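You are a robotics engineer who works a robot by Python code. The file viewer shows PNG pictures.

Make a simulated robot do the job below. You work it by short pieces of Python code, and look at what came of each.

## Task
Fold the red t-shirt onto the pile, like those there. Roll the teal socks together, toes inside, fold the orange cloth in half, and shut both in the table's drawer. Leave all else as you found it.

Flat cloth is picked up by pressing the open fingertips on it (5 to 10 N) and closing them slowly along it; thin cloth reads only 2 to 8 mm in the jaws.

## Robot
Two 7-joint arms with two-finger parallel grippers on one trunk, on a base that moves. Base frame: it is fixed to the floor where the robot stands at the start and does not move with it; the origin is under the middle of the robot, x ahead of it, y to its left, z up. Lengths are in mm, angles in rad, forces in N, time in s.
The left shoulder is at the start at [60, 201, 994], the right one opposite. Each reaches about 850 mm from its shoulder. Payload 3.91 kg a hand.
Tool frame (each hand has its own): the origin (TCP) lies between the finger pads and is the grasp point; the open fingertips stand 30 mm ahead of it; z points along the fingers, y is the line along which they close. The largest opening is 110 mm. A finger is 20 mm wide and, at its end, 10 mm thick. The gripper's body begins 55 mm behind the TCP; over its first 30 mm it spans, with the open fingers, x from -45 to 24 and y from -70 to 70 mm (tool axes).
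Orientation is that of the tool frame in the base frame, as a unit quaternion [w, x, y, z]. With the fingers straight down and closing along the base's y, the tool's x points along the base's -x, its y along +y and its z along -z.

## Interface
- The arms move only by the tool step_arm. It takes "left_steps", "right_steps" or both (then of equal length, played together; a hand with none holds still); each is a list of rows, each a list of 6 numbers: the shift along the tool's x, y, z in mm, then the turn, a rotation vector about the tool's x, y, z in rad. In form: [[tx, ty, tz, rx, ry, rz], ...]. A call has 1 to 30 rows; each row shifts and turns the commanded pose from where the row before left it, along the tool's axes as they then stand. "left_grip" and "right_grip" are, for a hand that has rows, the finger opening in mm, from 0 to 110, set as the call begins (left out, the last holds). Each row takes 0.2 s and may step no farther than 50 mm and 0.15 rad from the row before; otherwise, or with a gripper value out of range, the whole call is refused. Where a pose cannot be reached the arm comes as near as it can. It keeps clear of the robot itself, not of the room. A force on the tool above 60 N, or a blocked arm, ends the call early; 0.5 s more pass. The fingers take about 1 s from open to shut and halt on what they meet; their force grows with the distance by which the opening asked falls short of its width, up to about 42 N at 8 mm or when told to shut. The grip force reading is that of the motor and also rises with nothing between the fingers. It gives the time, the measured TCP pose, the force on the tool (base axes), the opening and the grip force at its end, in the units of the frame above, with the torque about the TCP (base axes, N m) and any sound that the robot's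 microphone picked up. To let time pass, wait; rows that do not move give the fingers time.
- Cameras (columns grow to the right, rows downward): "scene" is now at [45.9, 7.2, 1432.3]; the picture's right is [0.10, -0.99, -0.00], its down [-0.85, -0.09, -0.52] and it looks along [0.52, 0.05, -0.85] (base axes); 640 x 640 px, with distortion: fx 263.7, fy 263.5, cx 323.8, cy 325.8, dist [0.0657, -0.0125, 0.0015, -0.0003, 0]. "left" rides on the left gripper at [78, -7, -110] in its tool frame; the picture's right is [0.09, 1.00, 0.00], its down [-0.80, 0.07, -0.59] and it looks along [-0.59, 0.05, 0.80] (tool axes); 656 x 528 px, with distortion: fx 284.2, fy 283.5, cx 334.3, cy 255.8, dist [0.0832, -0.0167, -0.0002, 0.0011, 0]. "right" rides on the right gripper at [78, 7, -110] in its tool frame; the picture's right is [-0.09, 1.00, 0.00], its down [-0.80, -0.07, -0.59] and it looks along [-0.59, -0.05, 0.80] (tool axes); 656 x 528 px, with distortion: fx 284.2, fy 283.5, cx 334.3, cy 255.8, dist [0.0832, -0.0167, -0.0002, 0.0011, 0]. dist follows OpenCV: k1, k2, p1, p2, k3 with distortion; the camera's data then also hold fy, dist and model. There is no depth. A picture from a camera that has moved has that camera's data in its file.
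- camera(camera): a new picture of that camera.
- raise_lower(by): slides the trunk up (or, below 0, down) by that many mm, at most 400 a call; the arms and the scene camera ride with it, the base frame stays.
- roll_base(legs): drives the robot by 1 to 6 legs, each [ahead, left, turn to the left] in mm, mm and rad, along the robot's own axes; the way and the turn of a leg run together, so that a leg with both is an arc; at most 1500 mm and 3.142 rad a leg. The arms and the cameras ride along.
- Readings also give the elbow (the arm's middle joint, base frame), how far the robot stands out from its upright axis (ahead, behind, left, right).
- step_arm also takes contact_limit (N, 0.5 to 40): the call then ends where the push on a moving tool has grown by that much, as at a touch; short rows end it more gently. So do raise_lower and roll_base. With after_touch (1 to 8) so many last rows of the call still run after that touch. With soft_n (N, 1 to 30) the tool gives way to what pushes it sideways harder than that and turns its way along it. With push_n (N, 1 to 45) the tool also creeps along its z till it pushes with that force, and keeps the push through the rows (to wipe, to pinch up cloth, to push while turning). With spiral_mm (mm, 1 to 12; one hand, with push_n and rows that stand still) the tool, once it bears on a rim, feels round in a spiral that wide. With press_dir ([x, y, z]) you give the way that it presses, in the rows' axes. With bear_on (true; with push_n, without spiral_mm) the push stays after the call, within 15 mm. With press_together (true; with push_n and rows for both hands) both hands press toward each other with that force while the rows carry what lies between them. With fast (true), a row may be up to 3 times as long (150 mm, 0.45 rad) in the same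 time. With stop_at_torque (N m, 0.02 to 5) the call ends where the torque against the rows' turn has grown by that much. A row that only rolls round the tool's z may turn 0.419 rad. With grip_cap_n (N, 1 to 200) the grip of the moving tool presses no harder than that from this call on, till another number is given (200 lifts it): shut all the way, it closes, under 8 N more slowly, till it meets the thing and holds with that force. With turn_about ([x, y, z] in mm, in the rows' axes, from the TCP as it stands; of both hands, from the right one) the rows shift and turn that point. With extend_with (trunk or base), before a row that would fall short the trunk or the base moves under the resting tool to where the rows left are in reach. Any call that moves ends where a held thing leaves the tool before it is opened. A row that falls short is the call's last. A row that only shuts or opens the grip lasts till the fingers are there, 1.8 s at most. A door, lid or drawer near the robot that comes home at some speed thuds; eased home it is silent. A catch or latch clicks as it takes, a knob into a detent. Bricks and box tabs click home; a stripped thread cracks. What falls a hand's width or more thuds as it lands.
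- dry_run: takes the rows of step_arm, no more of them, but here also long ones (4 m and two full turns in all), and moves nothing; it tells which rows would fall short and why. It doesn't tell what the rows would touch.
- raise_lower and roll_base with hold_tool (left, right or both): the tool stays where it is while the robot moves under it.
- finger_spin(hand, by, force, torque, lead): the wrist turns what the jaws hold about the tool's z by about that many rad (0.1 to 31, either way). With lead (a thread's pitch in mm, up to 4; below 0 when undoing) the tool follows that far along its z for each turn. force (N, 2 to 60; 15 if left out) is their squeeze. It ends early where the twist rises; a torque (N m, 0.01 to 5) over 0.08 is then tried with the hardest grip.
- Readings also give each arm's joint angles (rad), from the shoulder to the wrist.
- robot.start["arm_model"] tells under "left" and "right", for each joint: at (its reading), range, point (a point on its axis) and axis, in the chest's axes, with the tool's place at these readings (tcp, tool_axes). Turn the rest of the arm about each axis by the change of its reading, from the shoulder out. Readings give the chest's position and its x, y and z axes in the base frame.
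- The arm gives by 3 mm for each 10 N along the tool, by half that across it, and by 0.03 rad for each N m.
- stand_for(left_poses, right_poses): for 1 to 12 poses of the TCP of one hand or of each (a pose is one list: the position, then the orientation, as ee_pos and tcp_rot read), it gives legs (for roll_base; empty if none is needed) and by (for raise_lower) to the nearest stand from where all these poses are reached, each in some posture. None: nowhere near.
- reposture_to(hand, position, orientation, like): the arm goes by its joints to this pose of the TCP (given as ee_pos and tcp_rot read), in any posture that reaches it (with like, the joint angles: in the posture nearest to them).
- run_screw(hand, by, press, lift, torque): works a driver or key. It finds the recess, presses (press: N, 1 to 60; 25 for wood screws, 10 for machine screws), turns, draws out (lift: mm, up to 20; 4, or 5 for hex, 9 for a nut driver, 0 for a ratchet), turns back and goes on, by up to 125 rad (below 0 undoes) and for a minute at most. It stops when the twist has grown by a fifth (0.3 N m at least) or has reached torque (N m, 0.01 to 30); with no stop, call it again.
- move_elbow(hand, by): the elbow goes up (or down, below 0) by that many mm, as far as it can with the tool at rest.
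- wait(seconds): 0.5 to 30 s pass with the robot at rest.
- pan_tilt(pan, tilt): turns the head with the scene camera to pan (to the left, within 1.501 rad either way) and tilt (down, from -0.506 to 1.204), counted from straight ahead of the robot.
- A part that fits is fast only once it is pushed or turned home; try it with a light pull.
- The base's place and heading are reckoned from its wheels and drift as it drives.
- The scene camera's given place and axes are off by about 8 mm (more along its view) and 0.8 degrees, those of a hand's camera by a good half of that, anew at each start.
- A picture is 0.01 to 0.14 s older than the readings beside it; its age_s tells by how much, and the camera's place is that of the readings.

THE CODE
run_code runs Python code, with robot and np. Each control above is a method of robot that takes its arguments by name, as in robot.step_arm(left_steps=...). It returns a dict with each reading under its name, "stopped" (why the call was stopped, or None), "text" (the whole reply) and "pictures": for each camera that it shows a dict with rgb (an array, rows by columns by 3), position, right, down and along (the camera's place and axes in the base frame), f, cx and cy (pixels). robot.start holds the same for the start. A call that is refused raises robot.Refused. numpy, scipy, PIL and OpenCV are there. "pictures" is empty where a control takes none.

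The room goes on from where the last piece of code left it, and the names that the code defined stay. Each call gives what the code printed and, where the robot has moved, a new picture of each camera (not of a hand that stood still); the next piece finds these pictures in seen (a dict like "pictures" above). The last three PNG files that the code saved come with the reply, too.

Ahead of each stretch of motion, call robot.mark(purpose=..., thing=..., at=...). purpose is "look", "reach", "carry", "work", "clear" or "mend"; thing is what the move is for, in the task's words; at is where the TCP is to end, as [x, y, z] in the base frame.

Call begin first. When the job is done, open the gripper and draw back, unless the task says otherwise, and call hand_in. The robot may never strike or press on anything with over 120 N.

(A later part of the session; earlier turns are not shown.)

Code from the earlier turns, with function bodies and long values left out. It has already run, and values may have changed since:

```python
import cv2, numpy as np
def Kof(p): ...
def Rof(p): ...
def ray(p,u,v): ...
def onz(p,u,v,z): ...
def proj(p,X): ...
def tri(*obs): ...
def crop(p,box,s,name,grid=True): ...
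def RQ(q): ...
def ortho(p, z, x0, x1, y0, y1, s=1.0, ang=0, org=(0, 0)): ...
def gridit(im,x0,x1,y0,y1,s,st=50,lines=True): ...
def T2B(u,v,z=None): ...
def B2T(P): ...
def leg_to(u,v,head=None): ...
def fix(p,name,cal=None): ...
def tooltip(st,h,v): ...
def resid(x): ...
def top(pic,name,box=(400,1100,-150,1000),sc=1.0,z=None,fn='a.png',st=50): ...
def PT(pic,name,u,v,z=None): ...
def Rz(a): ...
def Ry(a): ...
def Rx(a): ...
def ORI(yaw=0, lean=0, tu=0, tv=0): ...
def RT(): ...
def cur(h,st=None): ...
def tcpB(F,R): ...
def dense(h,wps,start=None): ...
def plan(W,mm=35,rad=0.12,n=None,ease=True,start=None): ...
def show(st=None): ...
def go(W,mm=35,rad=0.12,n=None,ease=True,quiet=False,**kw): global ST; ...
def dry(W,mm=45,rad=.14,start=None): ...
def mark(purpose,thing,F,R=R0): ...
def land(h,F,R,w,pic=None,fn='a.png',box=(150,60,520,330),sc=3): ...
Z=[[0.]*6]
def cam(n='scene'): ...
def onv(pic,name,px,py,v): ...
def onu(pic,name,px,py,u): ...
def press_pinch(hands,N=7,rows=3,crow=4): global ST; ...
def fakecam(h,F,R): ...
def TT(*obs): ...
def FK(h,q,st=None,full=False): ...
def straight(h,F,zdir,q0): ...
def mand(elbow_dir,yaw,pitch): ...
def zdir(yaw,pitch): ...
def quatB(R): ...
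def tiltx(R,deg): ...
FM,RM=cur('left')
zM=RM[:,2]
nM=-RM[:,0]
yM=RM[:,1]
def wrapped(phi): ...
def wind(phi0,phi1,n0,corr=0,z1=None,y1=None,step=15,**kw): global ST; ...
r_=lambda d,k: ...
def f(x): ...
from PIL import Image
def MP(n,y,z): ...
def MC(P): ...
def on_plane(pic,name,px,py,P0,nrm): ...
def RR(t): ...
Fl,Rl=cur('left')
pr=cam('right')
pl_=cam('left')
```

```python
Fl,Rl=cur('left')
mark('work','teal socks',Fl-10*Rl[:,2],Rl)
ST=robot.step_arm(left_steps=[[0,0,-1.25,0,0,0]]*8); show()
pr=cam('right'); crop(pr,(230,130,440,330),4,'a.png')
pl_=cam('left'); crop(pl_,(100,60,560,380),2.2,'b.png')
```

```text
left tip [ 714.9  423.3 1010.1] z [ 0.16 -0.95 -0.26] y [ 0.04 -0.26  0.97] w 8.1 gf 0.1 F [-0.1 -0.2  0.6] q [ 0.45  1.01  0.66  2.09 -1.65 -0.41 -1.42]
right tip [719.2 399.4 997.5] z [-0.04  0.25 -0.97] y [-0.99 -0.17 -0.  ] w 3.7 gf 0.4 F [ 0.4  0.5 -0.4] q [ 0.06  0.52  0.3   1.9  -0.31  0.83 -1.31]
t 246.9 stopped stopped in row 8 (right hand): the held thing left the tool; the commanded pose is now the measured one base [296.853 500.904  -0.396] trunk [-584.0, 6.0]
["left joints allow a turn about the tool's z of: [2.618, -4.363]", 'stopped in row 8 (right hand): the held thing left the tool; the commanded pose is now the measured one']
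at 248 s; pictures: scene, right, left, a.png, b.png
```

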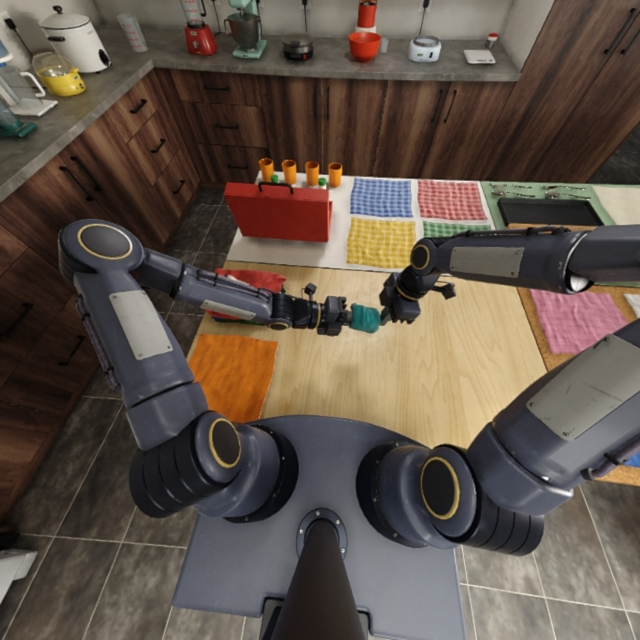

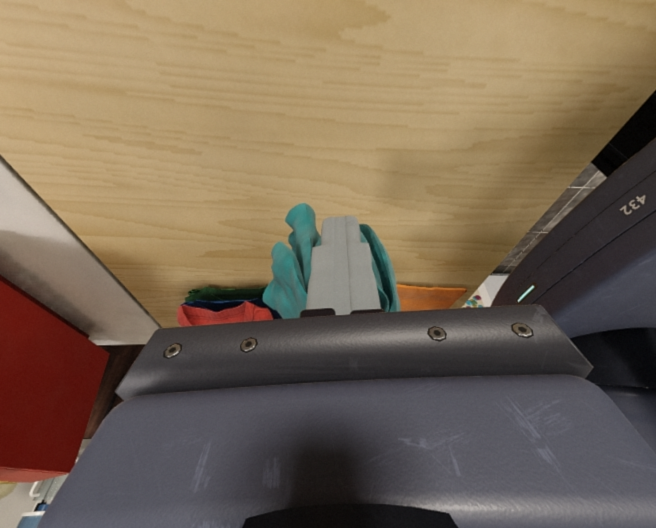

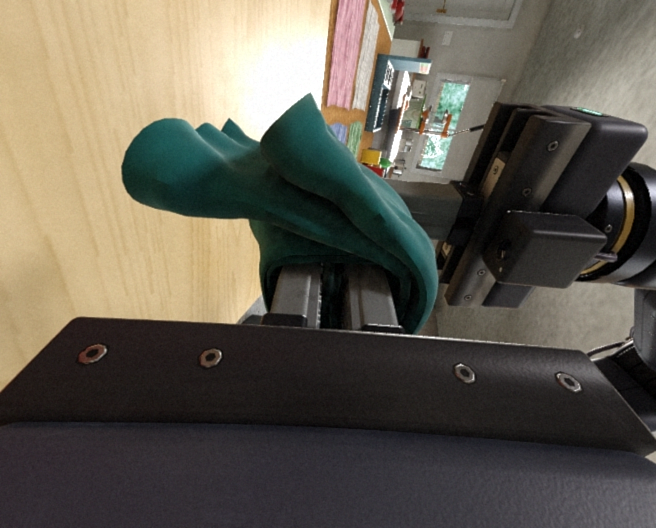

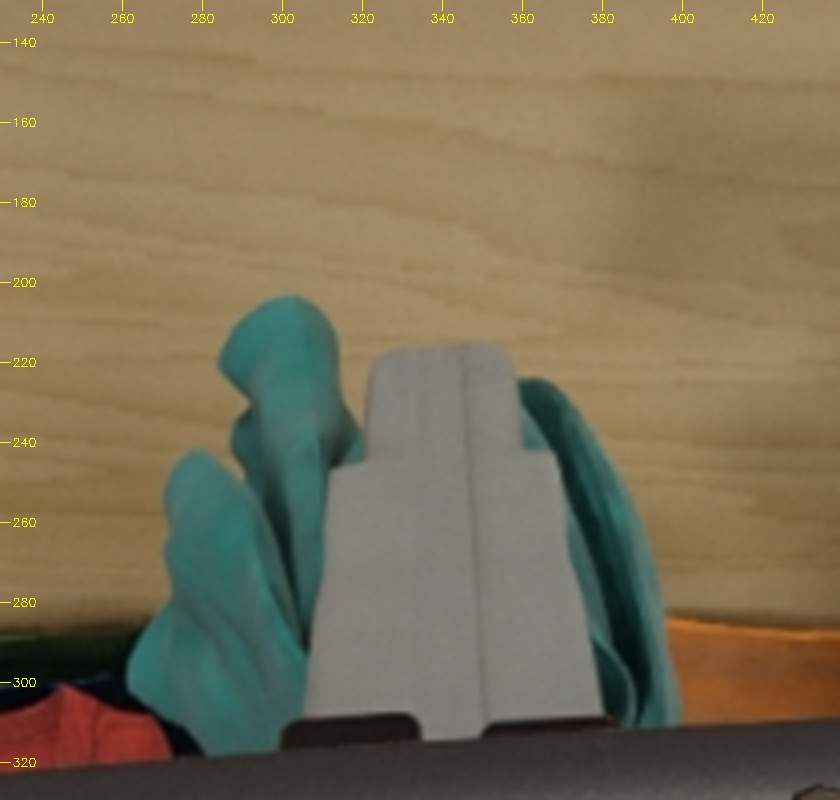

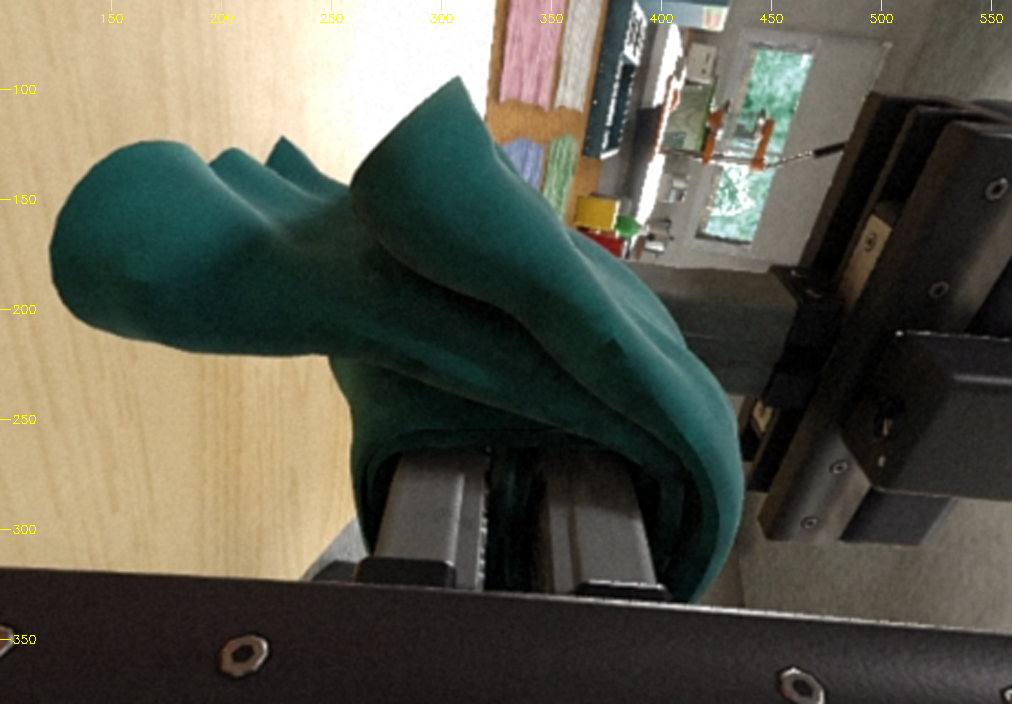

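```python
def setM(F,R):
    global FM,RM,zM,nM,yM
    FM=np.array(F,float); RM=R; zM=R[:,2]; yM=np.cross([0,0,1.],zM); yM/=np.linalg.norm(yM); nM=np.cross(zM,yM)
setM(*cur('left')); print(FM,zM,yM,nM, RM[:,0]@yM, RM[:,1]@nM)
psn=cam('scene'); p=fix(psn,'scene'); sc=10; box=(325,285,400,345)
im=cv2.resize(p['rgb'],None,fx=sc,fy=sc,interpolation=cv2.INTER_CUBIC)
for z in (0,-57,-77,-85):
    pts=[T2B(*MP(n,y,z)) for n,y in((-19,-10),(19,-10),(19,10))]
    cv2.polylines(im,[((proj(p,pts)+.5)*sc).astype(np.int32)],False,(255,0,0) if z==0 else (255,255,0),1)
Image.fromarray(im[box[1]*sc:box[3]*sc,box[0]*sc:box[2]*sc]).save('a.png')
def RL(pitch,az=-80):
    z=np.array([np.cos(np.radians(az))*np.cos(np.radians(pitch)),np.sin(np.radians(az))*np.cos(np.radians(pitch)),-np.sin(np.radians(pitch))])
    x=np.cross([0,0,1.],z); x/=np.linalg.norm(x); return np.stack([x,np.cross(z,x),z],1)
old=(FM.copy(),RM.copy()); Fr,Rr=cur('right')
r1=(Fr+zM*14+nM*40,Rr)
L=[((700,405,990),RL(18)),((682,365,922),RL(24)),((718,362,884),RL(24)),((755,362,863),RL(24))]
setM(*L[-1])
Rw=[r1,((715,345,1020),RR(0)),(MP(85,0,-50),RR(0)),(MP(55,0,-67),RR(0))]
W={'left':L,'right':Rw}
dry(W)
dry({'left':L+[L[-1]],'right':Rw+[(MP(-20,0,-67),RR(0))]})
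print([np.round(a[0]) for a in Rw])
```

```text
[ 714.907  423.286 1010.073] [ 0.162 -0.952 -0.261] [ 0.986  0.168 -0.   ] [ 0.044 -0.257  0.965] 0.9999994631622795 0.9999994631622793
7 every row is in reach
9 every row is in reach
[array([ 723.,  376., 1032.]), array([ 715,  345, 1020]), array([753., 373., 961.]), array([748., 400., 940.])]
at 248 s; pictures: scene, a.png
```

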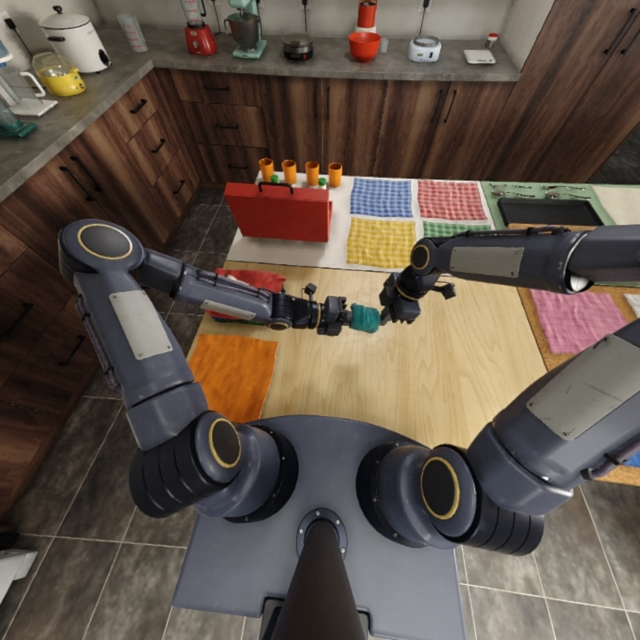

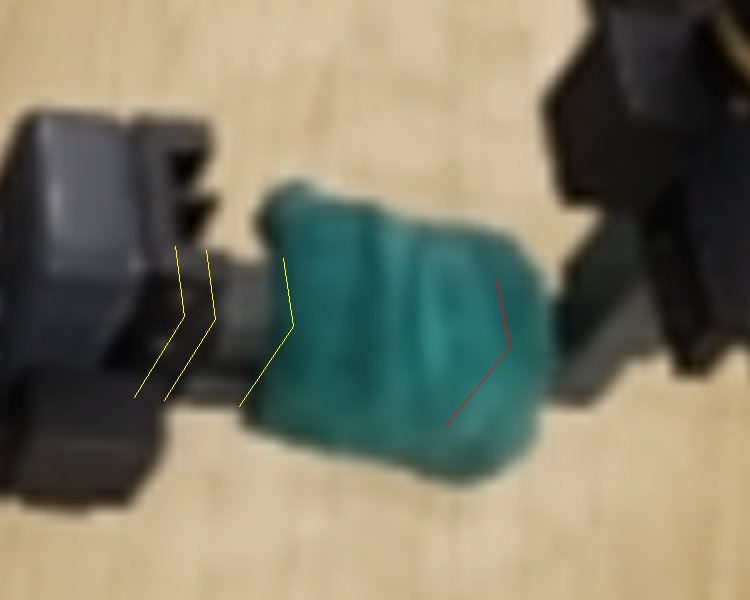

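```python
mark('carry','teal socks',*L[-1])
go(W,mm=20,rad=0.08,right_grip=76,grip_cap_n=20)
pr=cam('right'); crop(pr,(190,60,480,330),3,'a.png')
pl_=cam('left'); crop(pl_,(100,40,560,380),2.2,'b.png')
psn=cam('scene'); crop(psn,(320,270,430,370),8,'c.png')
```

```text
left tip [754.8 362.2 862.1] z [ 0.16 -0.9  -0.41] y [ 0.07 -0.4   0.91] w 8.1 gf 0.0 F [-0.6  0.3  1.1] q [ 0.29  1.41  0.55  1.74 -1.57 -0.26 -1.63]
right tip [747.7 400.4 940.3] z [-0.07  0.4  -0.91] y [-0.99 -0.17  0.  ] w 75.8 gf 0.1 F [ 0.3  0.3 -0.8] q [ 0.2   0.7   0.3   1.81 -0.19  0.73 -1.54]
t 251.1 stopped None base [296.853 500.904  -0.396] trunk [-584.0, 6.0]
["left joints allow a turn about the tool's z of: [2.443, -4.538]", "right joints allow a turn about the tool's z of: [5.585, -2.094]"]
at 251 s; pictures: scene, right, left, a.png, b.png, c.png
```

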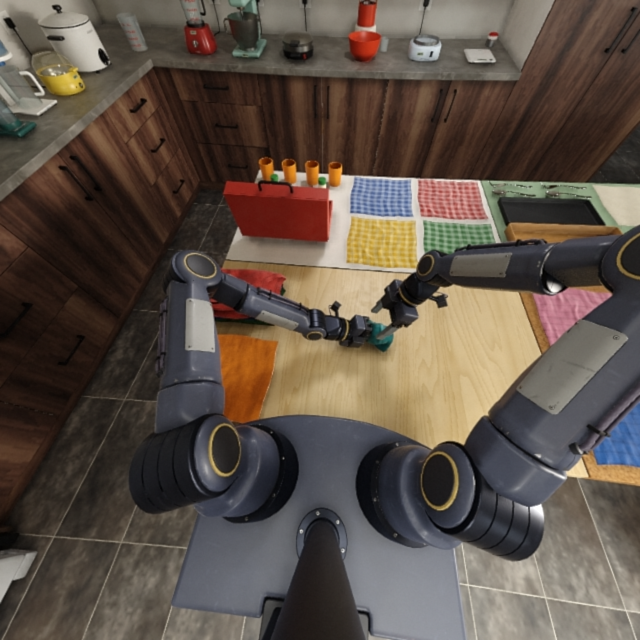

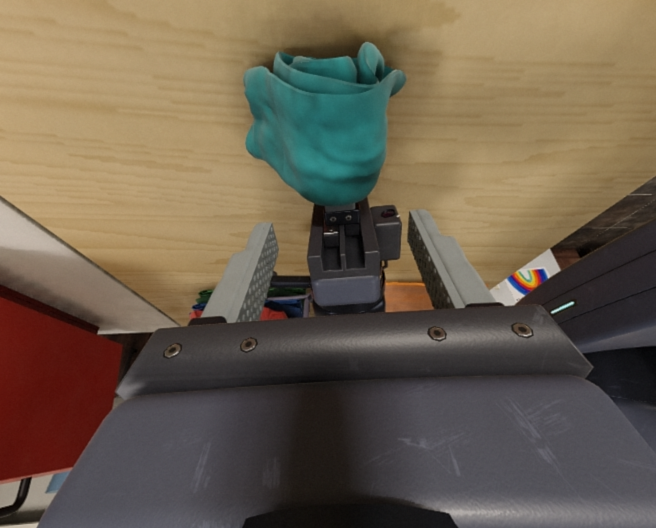

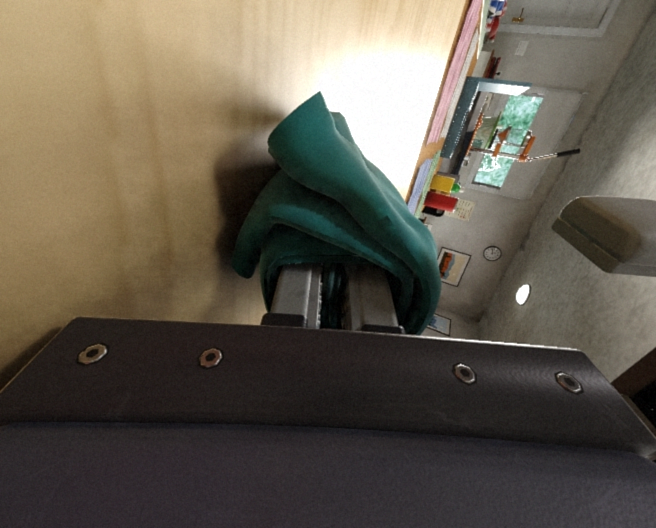

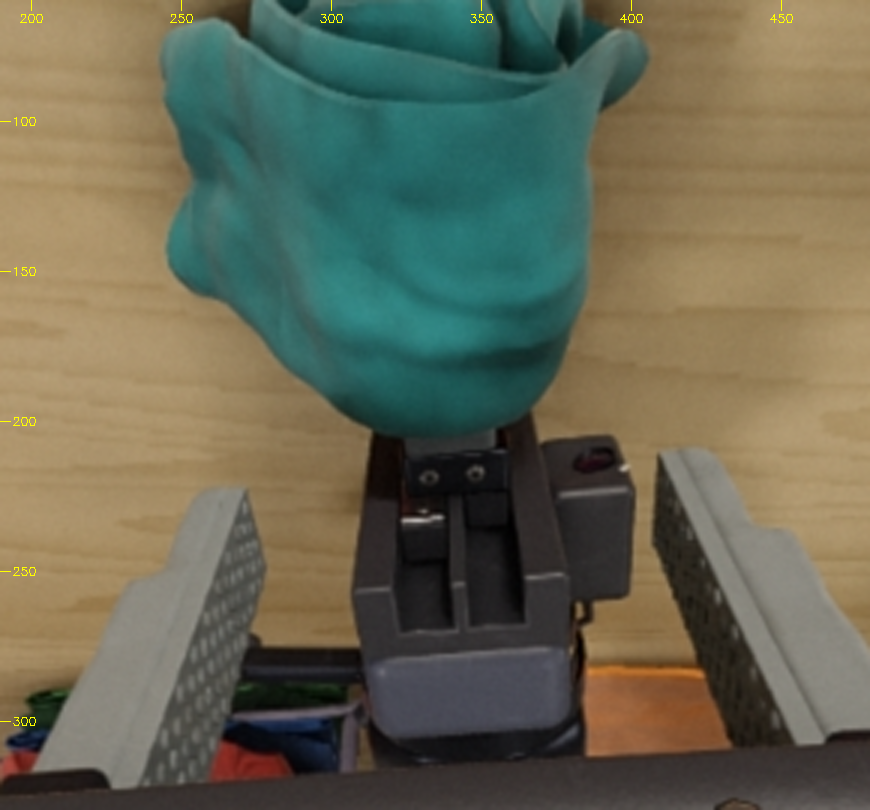

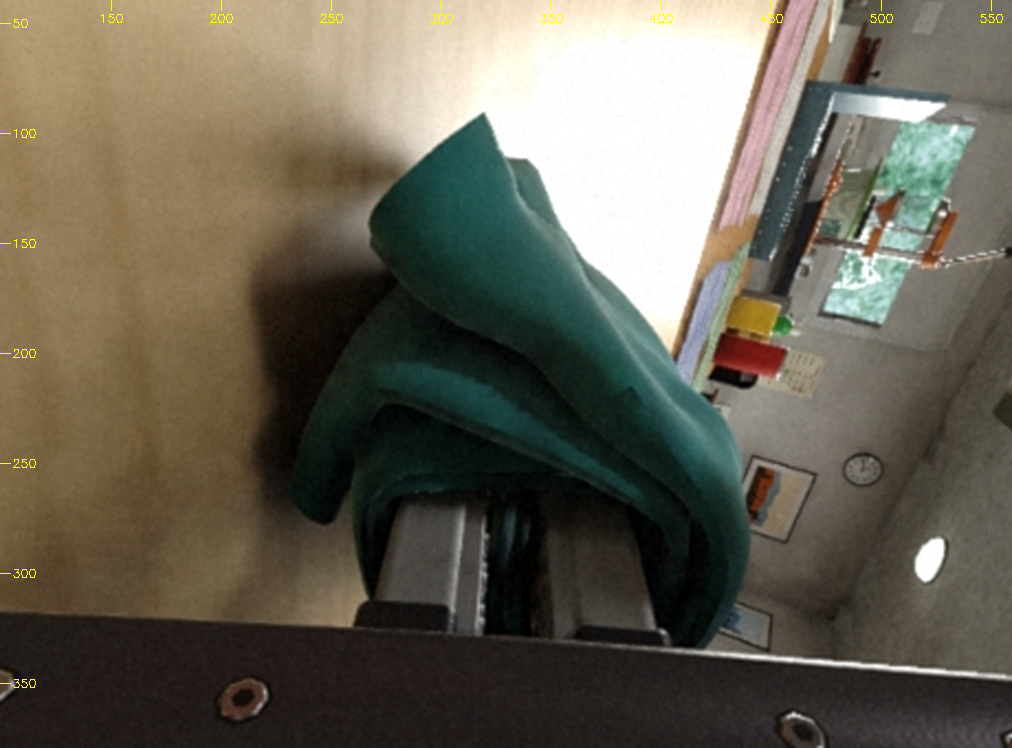

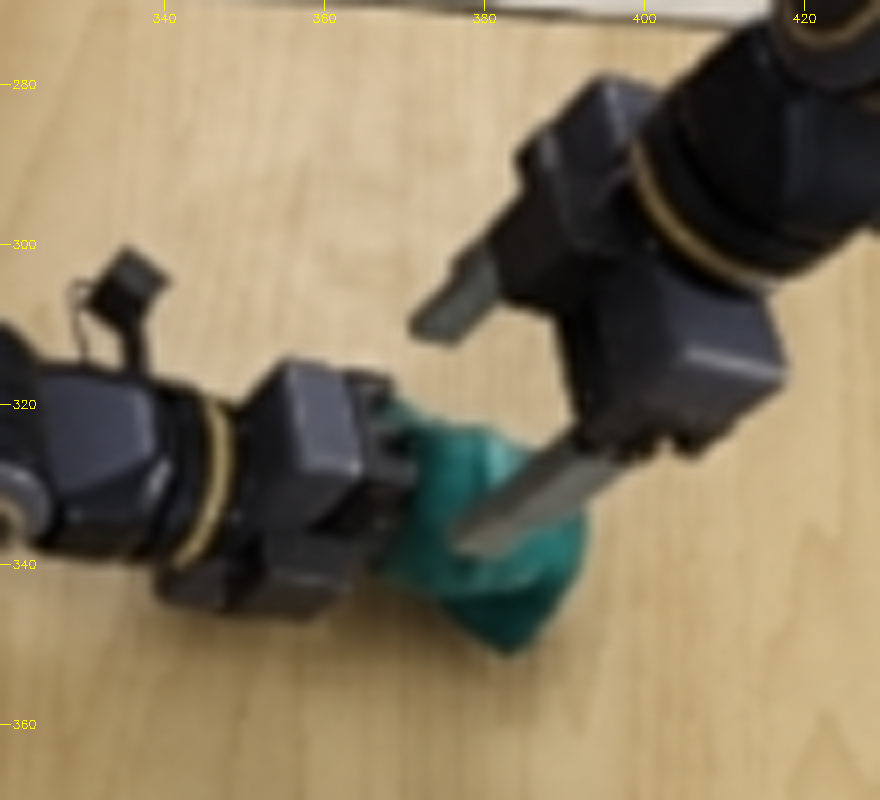

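```python
setM(*cur('left'))
print('right',MC(cur('right')[0]))
for nm,px,ns in [('rail L',(311,257),(45,50)),('rail R',(378,251),(45,50)),('block',(326,212),(17,20,23)),('block',(358,210),(17,20,23)),('box',(376,222),(15,20,25)),('box',(401,220),(15,20,25)),('roll rear',(340,205),(35,42)),('tipL',(272,224),(55,)),('tipR',(409,211),(55,)),('tipL rear',(278,250),(55,)),('tipR rear',(407,240),(55,))]:
    print(nm,[MC(on_plane(pr,'right',*px,FM+nM*n,nM)) for n in ns])
```

```text
right [ 55.6  -0.3 -67.4]
rail L [array([ 45. ,  22.1, -91.1]), array([ 50. ,  21.2, -87.4])]
rail R [array([ 45. , -22.2, -90.5]), array([ 50. , -21.7, -86.9])]
block [array([ 17. ,  10.7, -73.4]), array([ 20. ,  10.5, -71.8]), array([ 23. ,  10.2, -70.3])]
block [array([ 17. , -11.8, -74.1]), array([ 20. , -11.7, -72.5]), array([ 23. , -11.5, -70.9])]
box [array([ 15. , -24.4, -86.1]), array([ 20. , -23.9, -83.2]), array([ 25. , -23.4, -80.3])]
box [array([ 15. , -42.3, -86.3]), array([ 20. , -41.2, -83.4]), array([ 25. , -40.2, -80.4])]
roll rear [array([ 35. ,  -0.1, -60. ]), array([ 42. ,  -0.3, -56.6])]
tipL [array([ 55. ,  39. , -58.3])]
tipR [array([ 55. , -38.2, -57.7])]
tipL rear [array([ 55. ,  39.6, -76.5])]
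tipR rear [array([ 55. , -38.1, -76.9])]
at 251 s; pictures: none, as the robot has not moved
```

```python
W={'right':[(MP(15,0,-70),RR(0)),(MP(-22,0,-70),RR(0))]}
dry(W)
mark('reach','teal socks',*W['right'][-1])
go(W,mm=18,right_grip=56)
ST=robot.step_arm(right_steps=Z,right_grip=27); show(); print(MC(cur('right')[0]))
pr=cam('right'); crop(pr,(190,60,480,330),3,'a.png')
pl_=cam('left'); crop(pl_,(100,40,560,380),2.2,'b.png')
```

```text
3 every row is in reach
left tip [755.  362.1 862.7] z [ 0.16 -0.9  -0.41] y [ 0.07 -0.4   0.91] w 8.1 gf 0.0 F [-0.4  0.4  0.9] q [ 0.29  1.4   0.55  1.74 -1.57 -0.26 -1.63]
right tip [742.1 434.  870.1] z [-0.08  0.4  -0.91] y [-0.98 -0.18  0.  ] w 55.9 gf 0.1 F [ 0.2  0.1 -0.3] q [ 0.14  0.89  0.25  1.81 -0.24  0.55 -1.5 ]
t 252.7 stopped None base [296.853 500.904  -0.396] trunk [-584.0, 6.0]
["right joints allow a turn about the tool's z of: [5.585, -2.094]"]
left tip [755.3 362.1 862.7] z [ 0.16 -0.9  -0.41] y [ 0.07 -0.4   0.91] w 8.1 gf 0.1 F [2.1 0.7 1.2] q [ 0.29  1.4   0.55  1.74 -1.58 -0.27 -1.62]
right tip [741.4 433.4 870.5] z [-0.08  0.4  -0.91] y [-0.98 -0.18  0.  ] w 25.5 gf 1.8 F [-2.1 -0.1 -0.6] q [ 0.14  0.89  0.25  1.81 -0.24  0.55 -1.5 ]
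t 254.7 stopped None base [296.853 500.904  -0.396] trunk [-584.0, 6.0]
["right joints allow a turn about the tool's z of: [5.585, -2.094]"]
[-21.8  -0.8 -69.6]
at 255 s; pictures: scene, right, a.png, b.png
```

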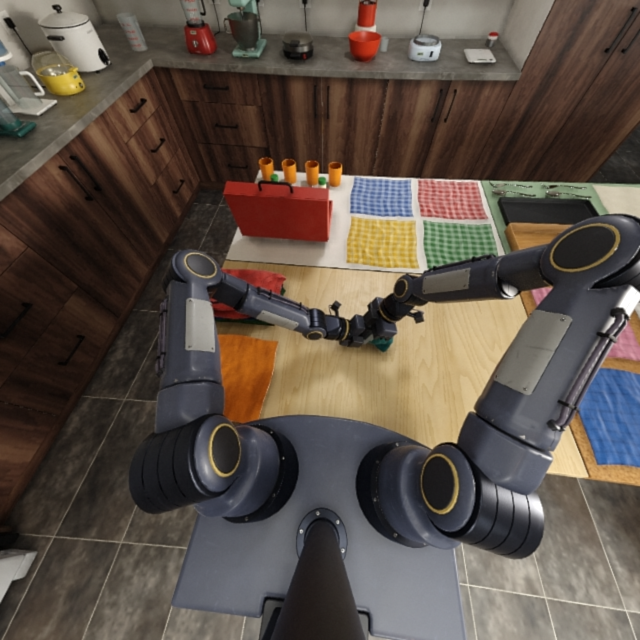

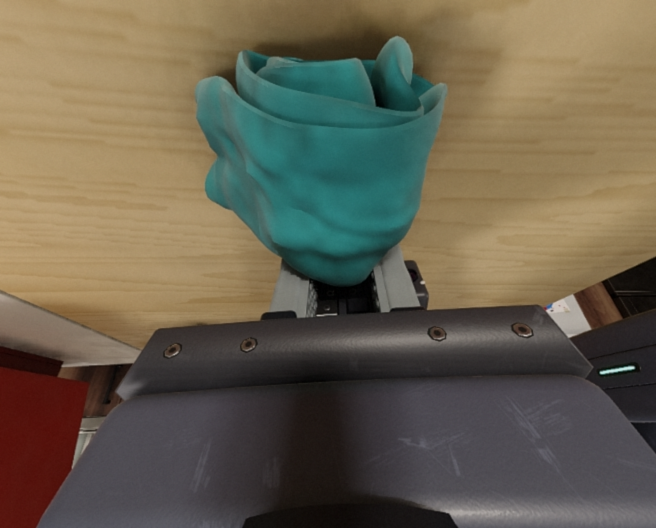

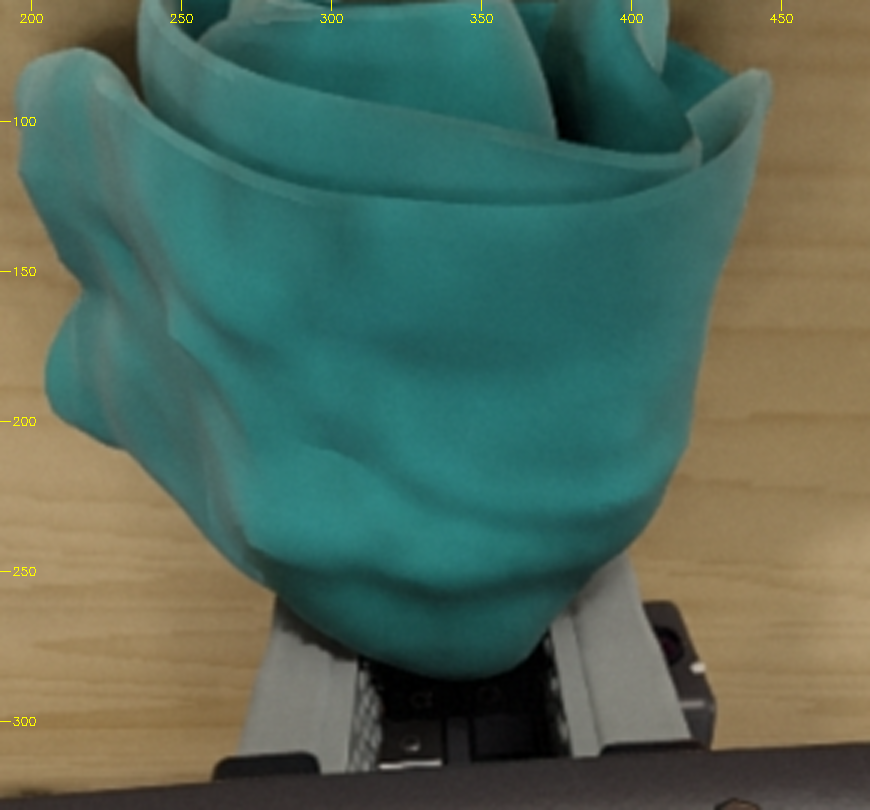

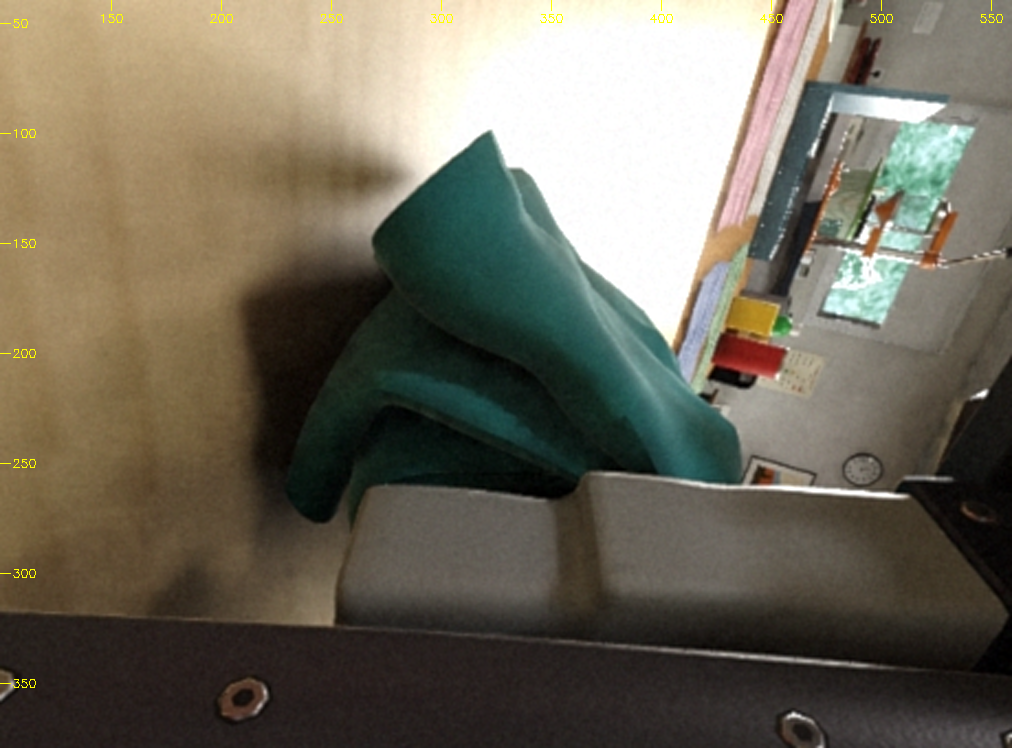

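```python
Fl,Rl=cur('left')
mark('work','teal socks',Fl-32*Rl[:,2],Rl)
ST=robot.step_arm(left_steps=[[0,0,-2,0,0,0]]+[[0,0,-5,0,0,0]]*6,right_steps=[[0,0.7,0,0,0,0]]+Z*6); show()
pr=cam('right'); crop(pr,(170,10,480,330),3,'a.png')
pl_=cam('left'); crop(pl_,(100,40,560,380),2.2,'b.png')
```

```text
left tip [750.1 389.2 875.7] z [ 0.16 -0.9  -0.41] y [ 0.08 -0.4   0.91] w 4.4 gf 14.5 F [ 2.6 -2.7 -1.3] q [ 0.32  1.32  0.52  1.81 -1.64 -0.3  -1.55]
right tip [740.8 434.7 871. ] z [-0.07  0.4  -0.91] y [-0.98 -0.18  0.  ] w 25.5 gf 2.1 F [-2.7  3.1  1.4] q [ 0.14  0.88  0.25  1.81 -0.24  0.55 -1.5 ]
t 256.8 stopped None base [296.853 500.904  -0.396] trunk [-584.0, 6.0]
["left joints allow a turn about the tool's z of: [2.443, -4.538]", "right joints allow a turn about the tool's z of: [5.585, -2.094]"]
at 257 s; pictures: scene, left, a.png, b.png
```

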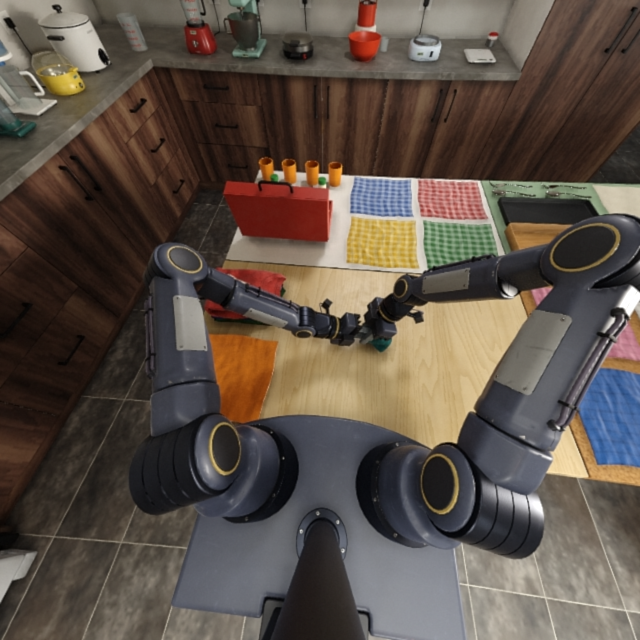

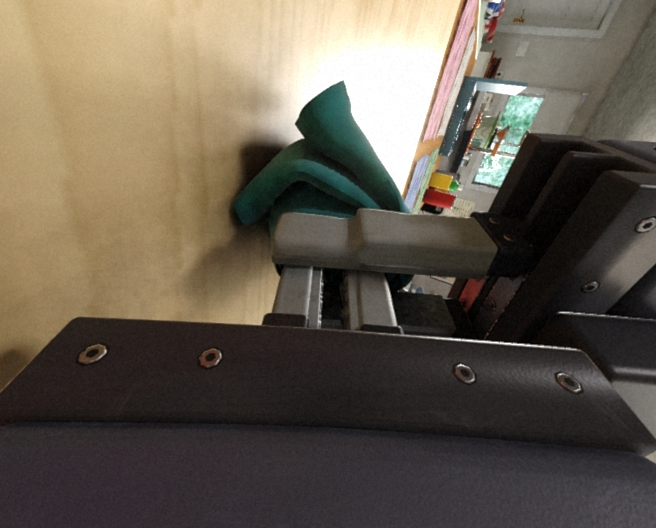

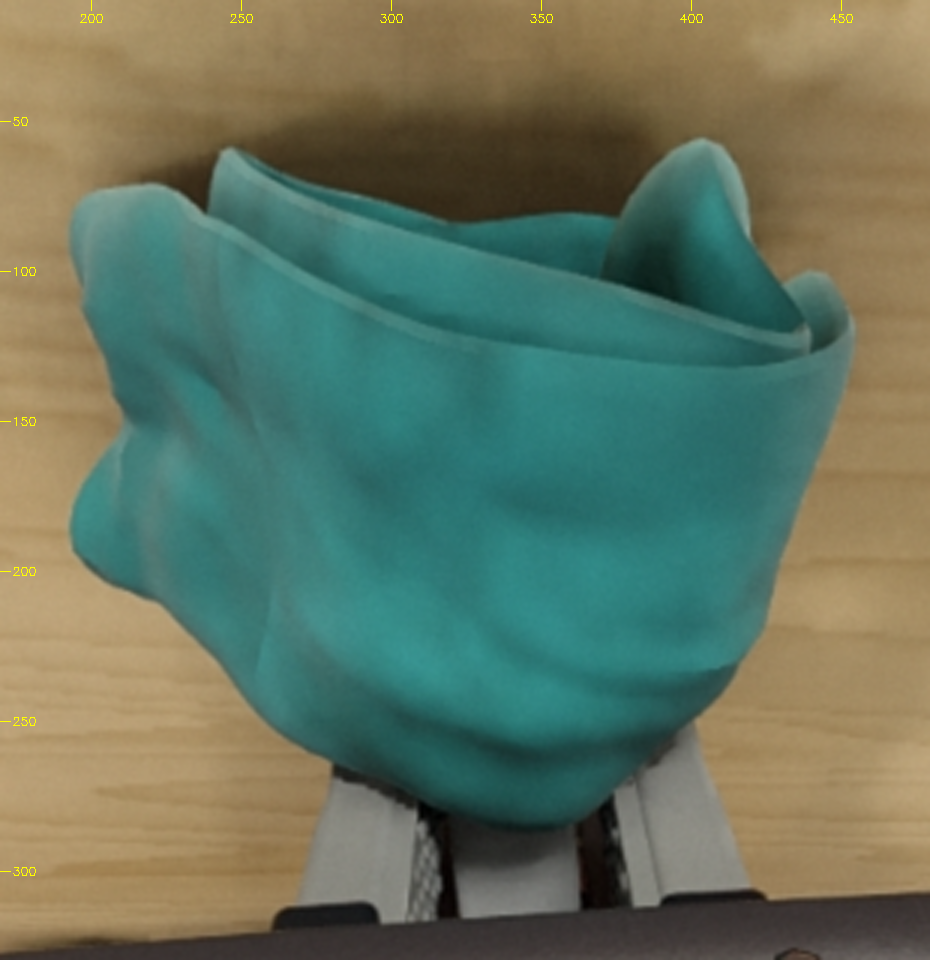

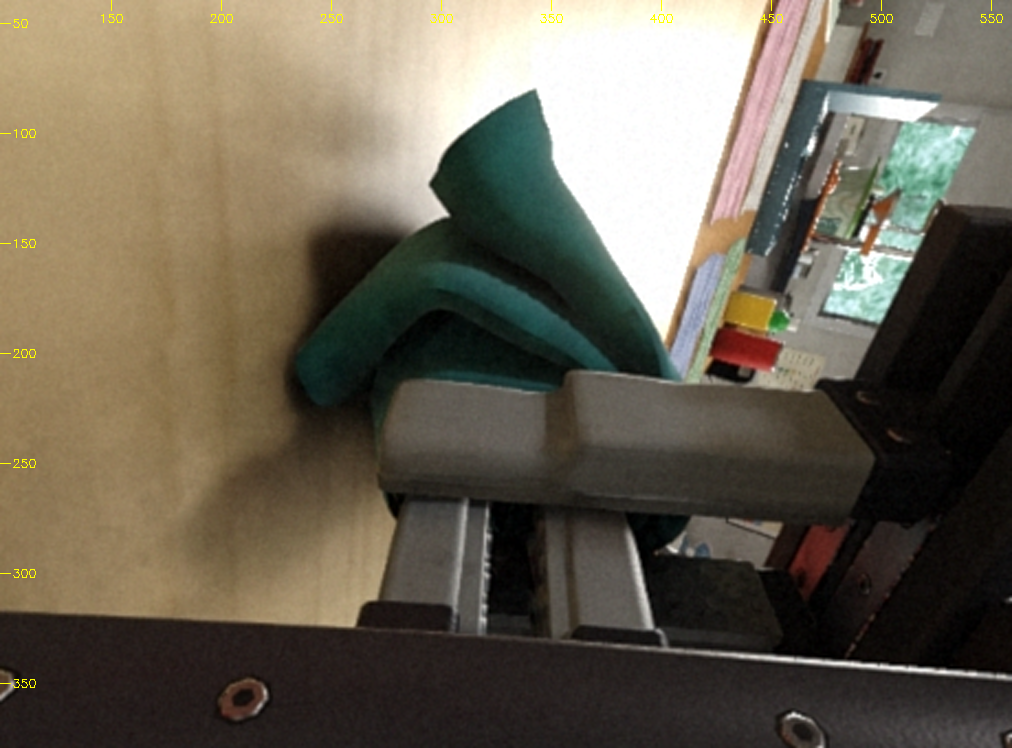

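```python
print(ST['text'])
def bright(p,g=0.55):
    q=dict(p); q['rgb']=(255*(p['rgb']/255.)**g).astype(np.uint8); return q
pl_=cam('left'); crop(bright(pl_),(240,190,450,345),5,'b.png')
pr=cam('right'); crop(bright(pr),(250,220,440,330),5,'a.png')
psn=cam('scene'); crop(bright(psn),(330,295,410,365),12,'c.png')
```

```text
t: 256.8
left_ee_pos: [847.9, 99.8, 888.0]
left_tcp_rot: [0.54, 0.835, -0.09, -0.061]
left_ft_force: [1.4, -3.5, -1.3]
left_wrist_torque: [0.09, 0.0, 0.03]
left_width: 4.4
left_gripper_force: 14.5
left_joint angles: [0.325, 1.321, 0.524, 1.81, -1.635, -0.3, -1.548]
left_elbow: [936.0, 512.0, 1180.0]
right_ee_pos: [848.1, 106.7, 898.4]
right_tcp_rot: [0.162, -0.614, 0.761, 0.132]
right_ft_force: [-1.3, 3.9, 1.4]
right_wrist_torque: [0.01, 0.02, -0.05]
right_width: 25.5
right_gripper_force: 2.1
right_joint angles: [0.14, 0.885, 0.25, 1.812, -0.243, 0.546, -1.496]
right_elbow: [646.0, -57.0, 1325.0]
left joints allow a turn about the tool's z of: [2.443, -4.538]
right joints allow a turn about the tool's z of: [5.585, -2.094]
trunk travel left (down, up): [-584.0, 6.0]
robot x, y, heading: [465.7, 349.5, -0.396]
stands out: [530.0, 290.0, 400.0, 380.0]
chest position: [470.9, 348.7, 1136.6]
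chest axes: [[0.9246, -0.381, -0.0024], [0.381, 0.9246, 0.0001], [0.0022, -0.001, 1.0]]
head pan, tilt: [0.099, 1.023]
at 257 s; pictures: b.png, a.png, c.png
```

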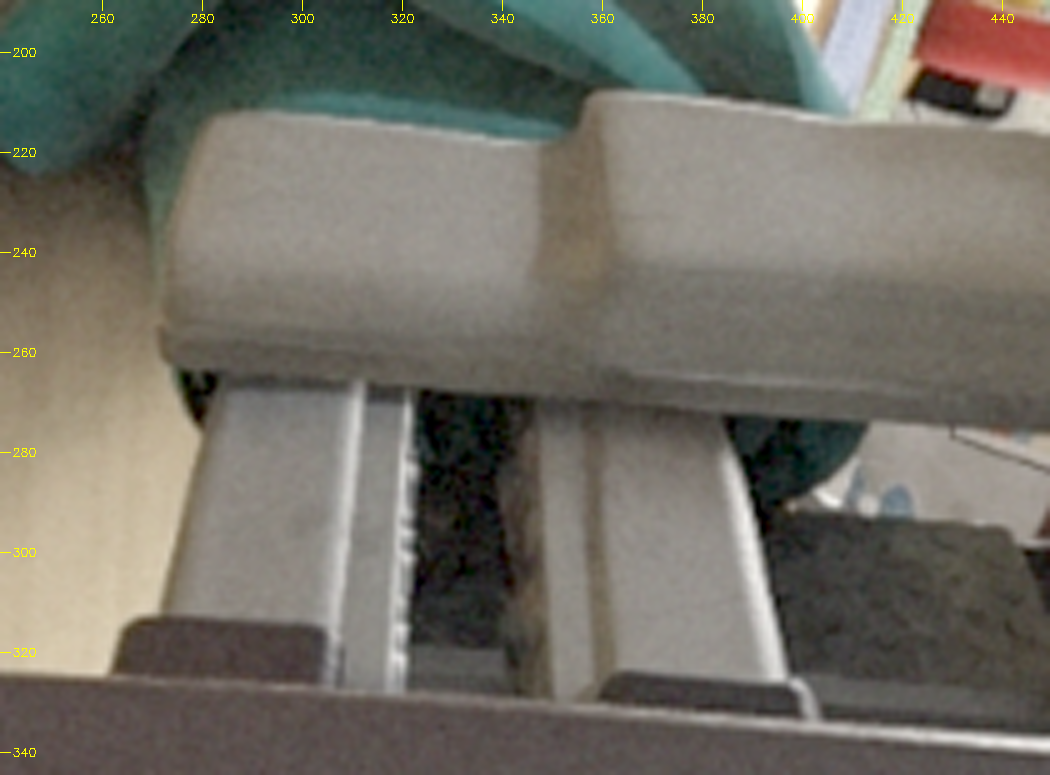

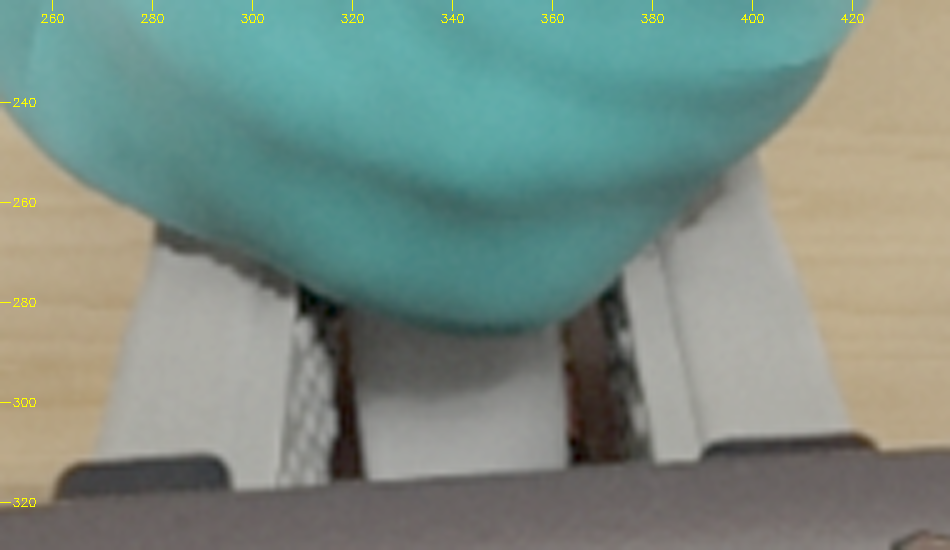

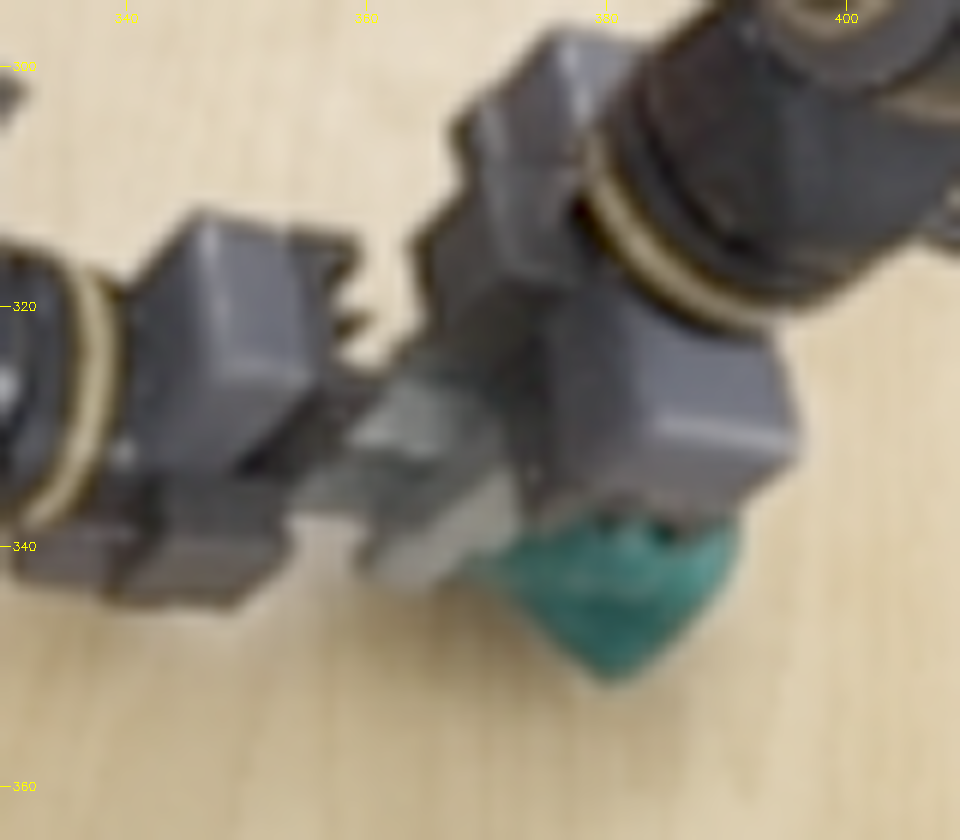

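```python
ST=robot.step_arm(left_steps=Z*2,left_grip=18); show()
pr=cam('right'); crop(pr,(170,10,480,330),3,'a.png')
pl_=cam('left'); crop(bright(pl_,.7),(180,60,480,345),3.3,'b.png')
```

```text
left tip [750.3 389.5 874.8] z [ 0.16 -0.9  -0.41] y [ 0.08 -0.4   0.91] w 16.6 gf 0.1 F [ 2.9 -0.9 -1.1] q [ 0.32  1.32  0.52  1.81 -1.64 -0.3  -1.55]
right tip [740.8 433.7 870.8] z [-0.08  0.4  -0.91] y [-0.98 -0.18  0.  ] w 25.5 gf 1.3 F [-2.8  1.1  1.2] q [ 0.14  0.88  0.25  1.81 -0.24  0.55 -1.5 ]
t 258.9 stopped None base [296.853 500.904  -0.396] trunk [-581.0, 9.0]
["left joints allow a turn about the tool's z of: [2.443, -4.538]"]
at 260 s; pictures: scene, left, a.png, b.png
```

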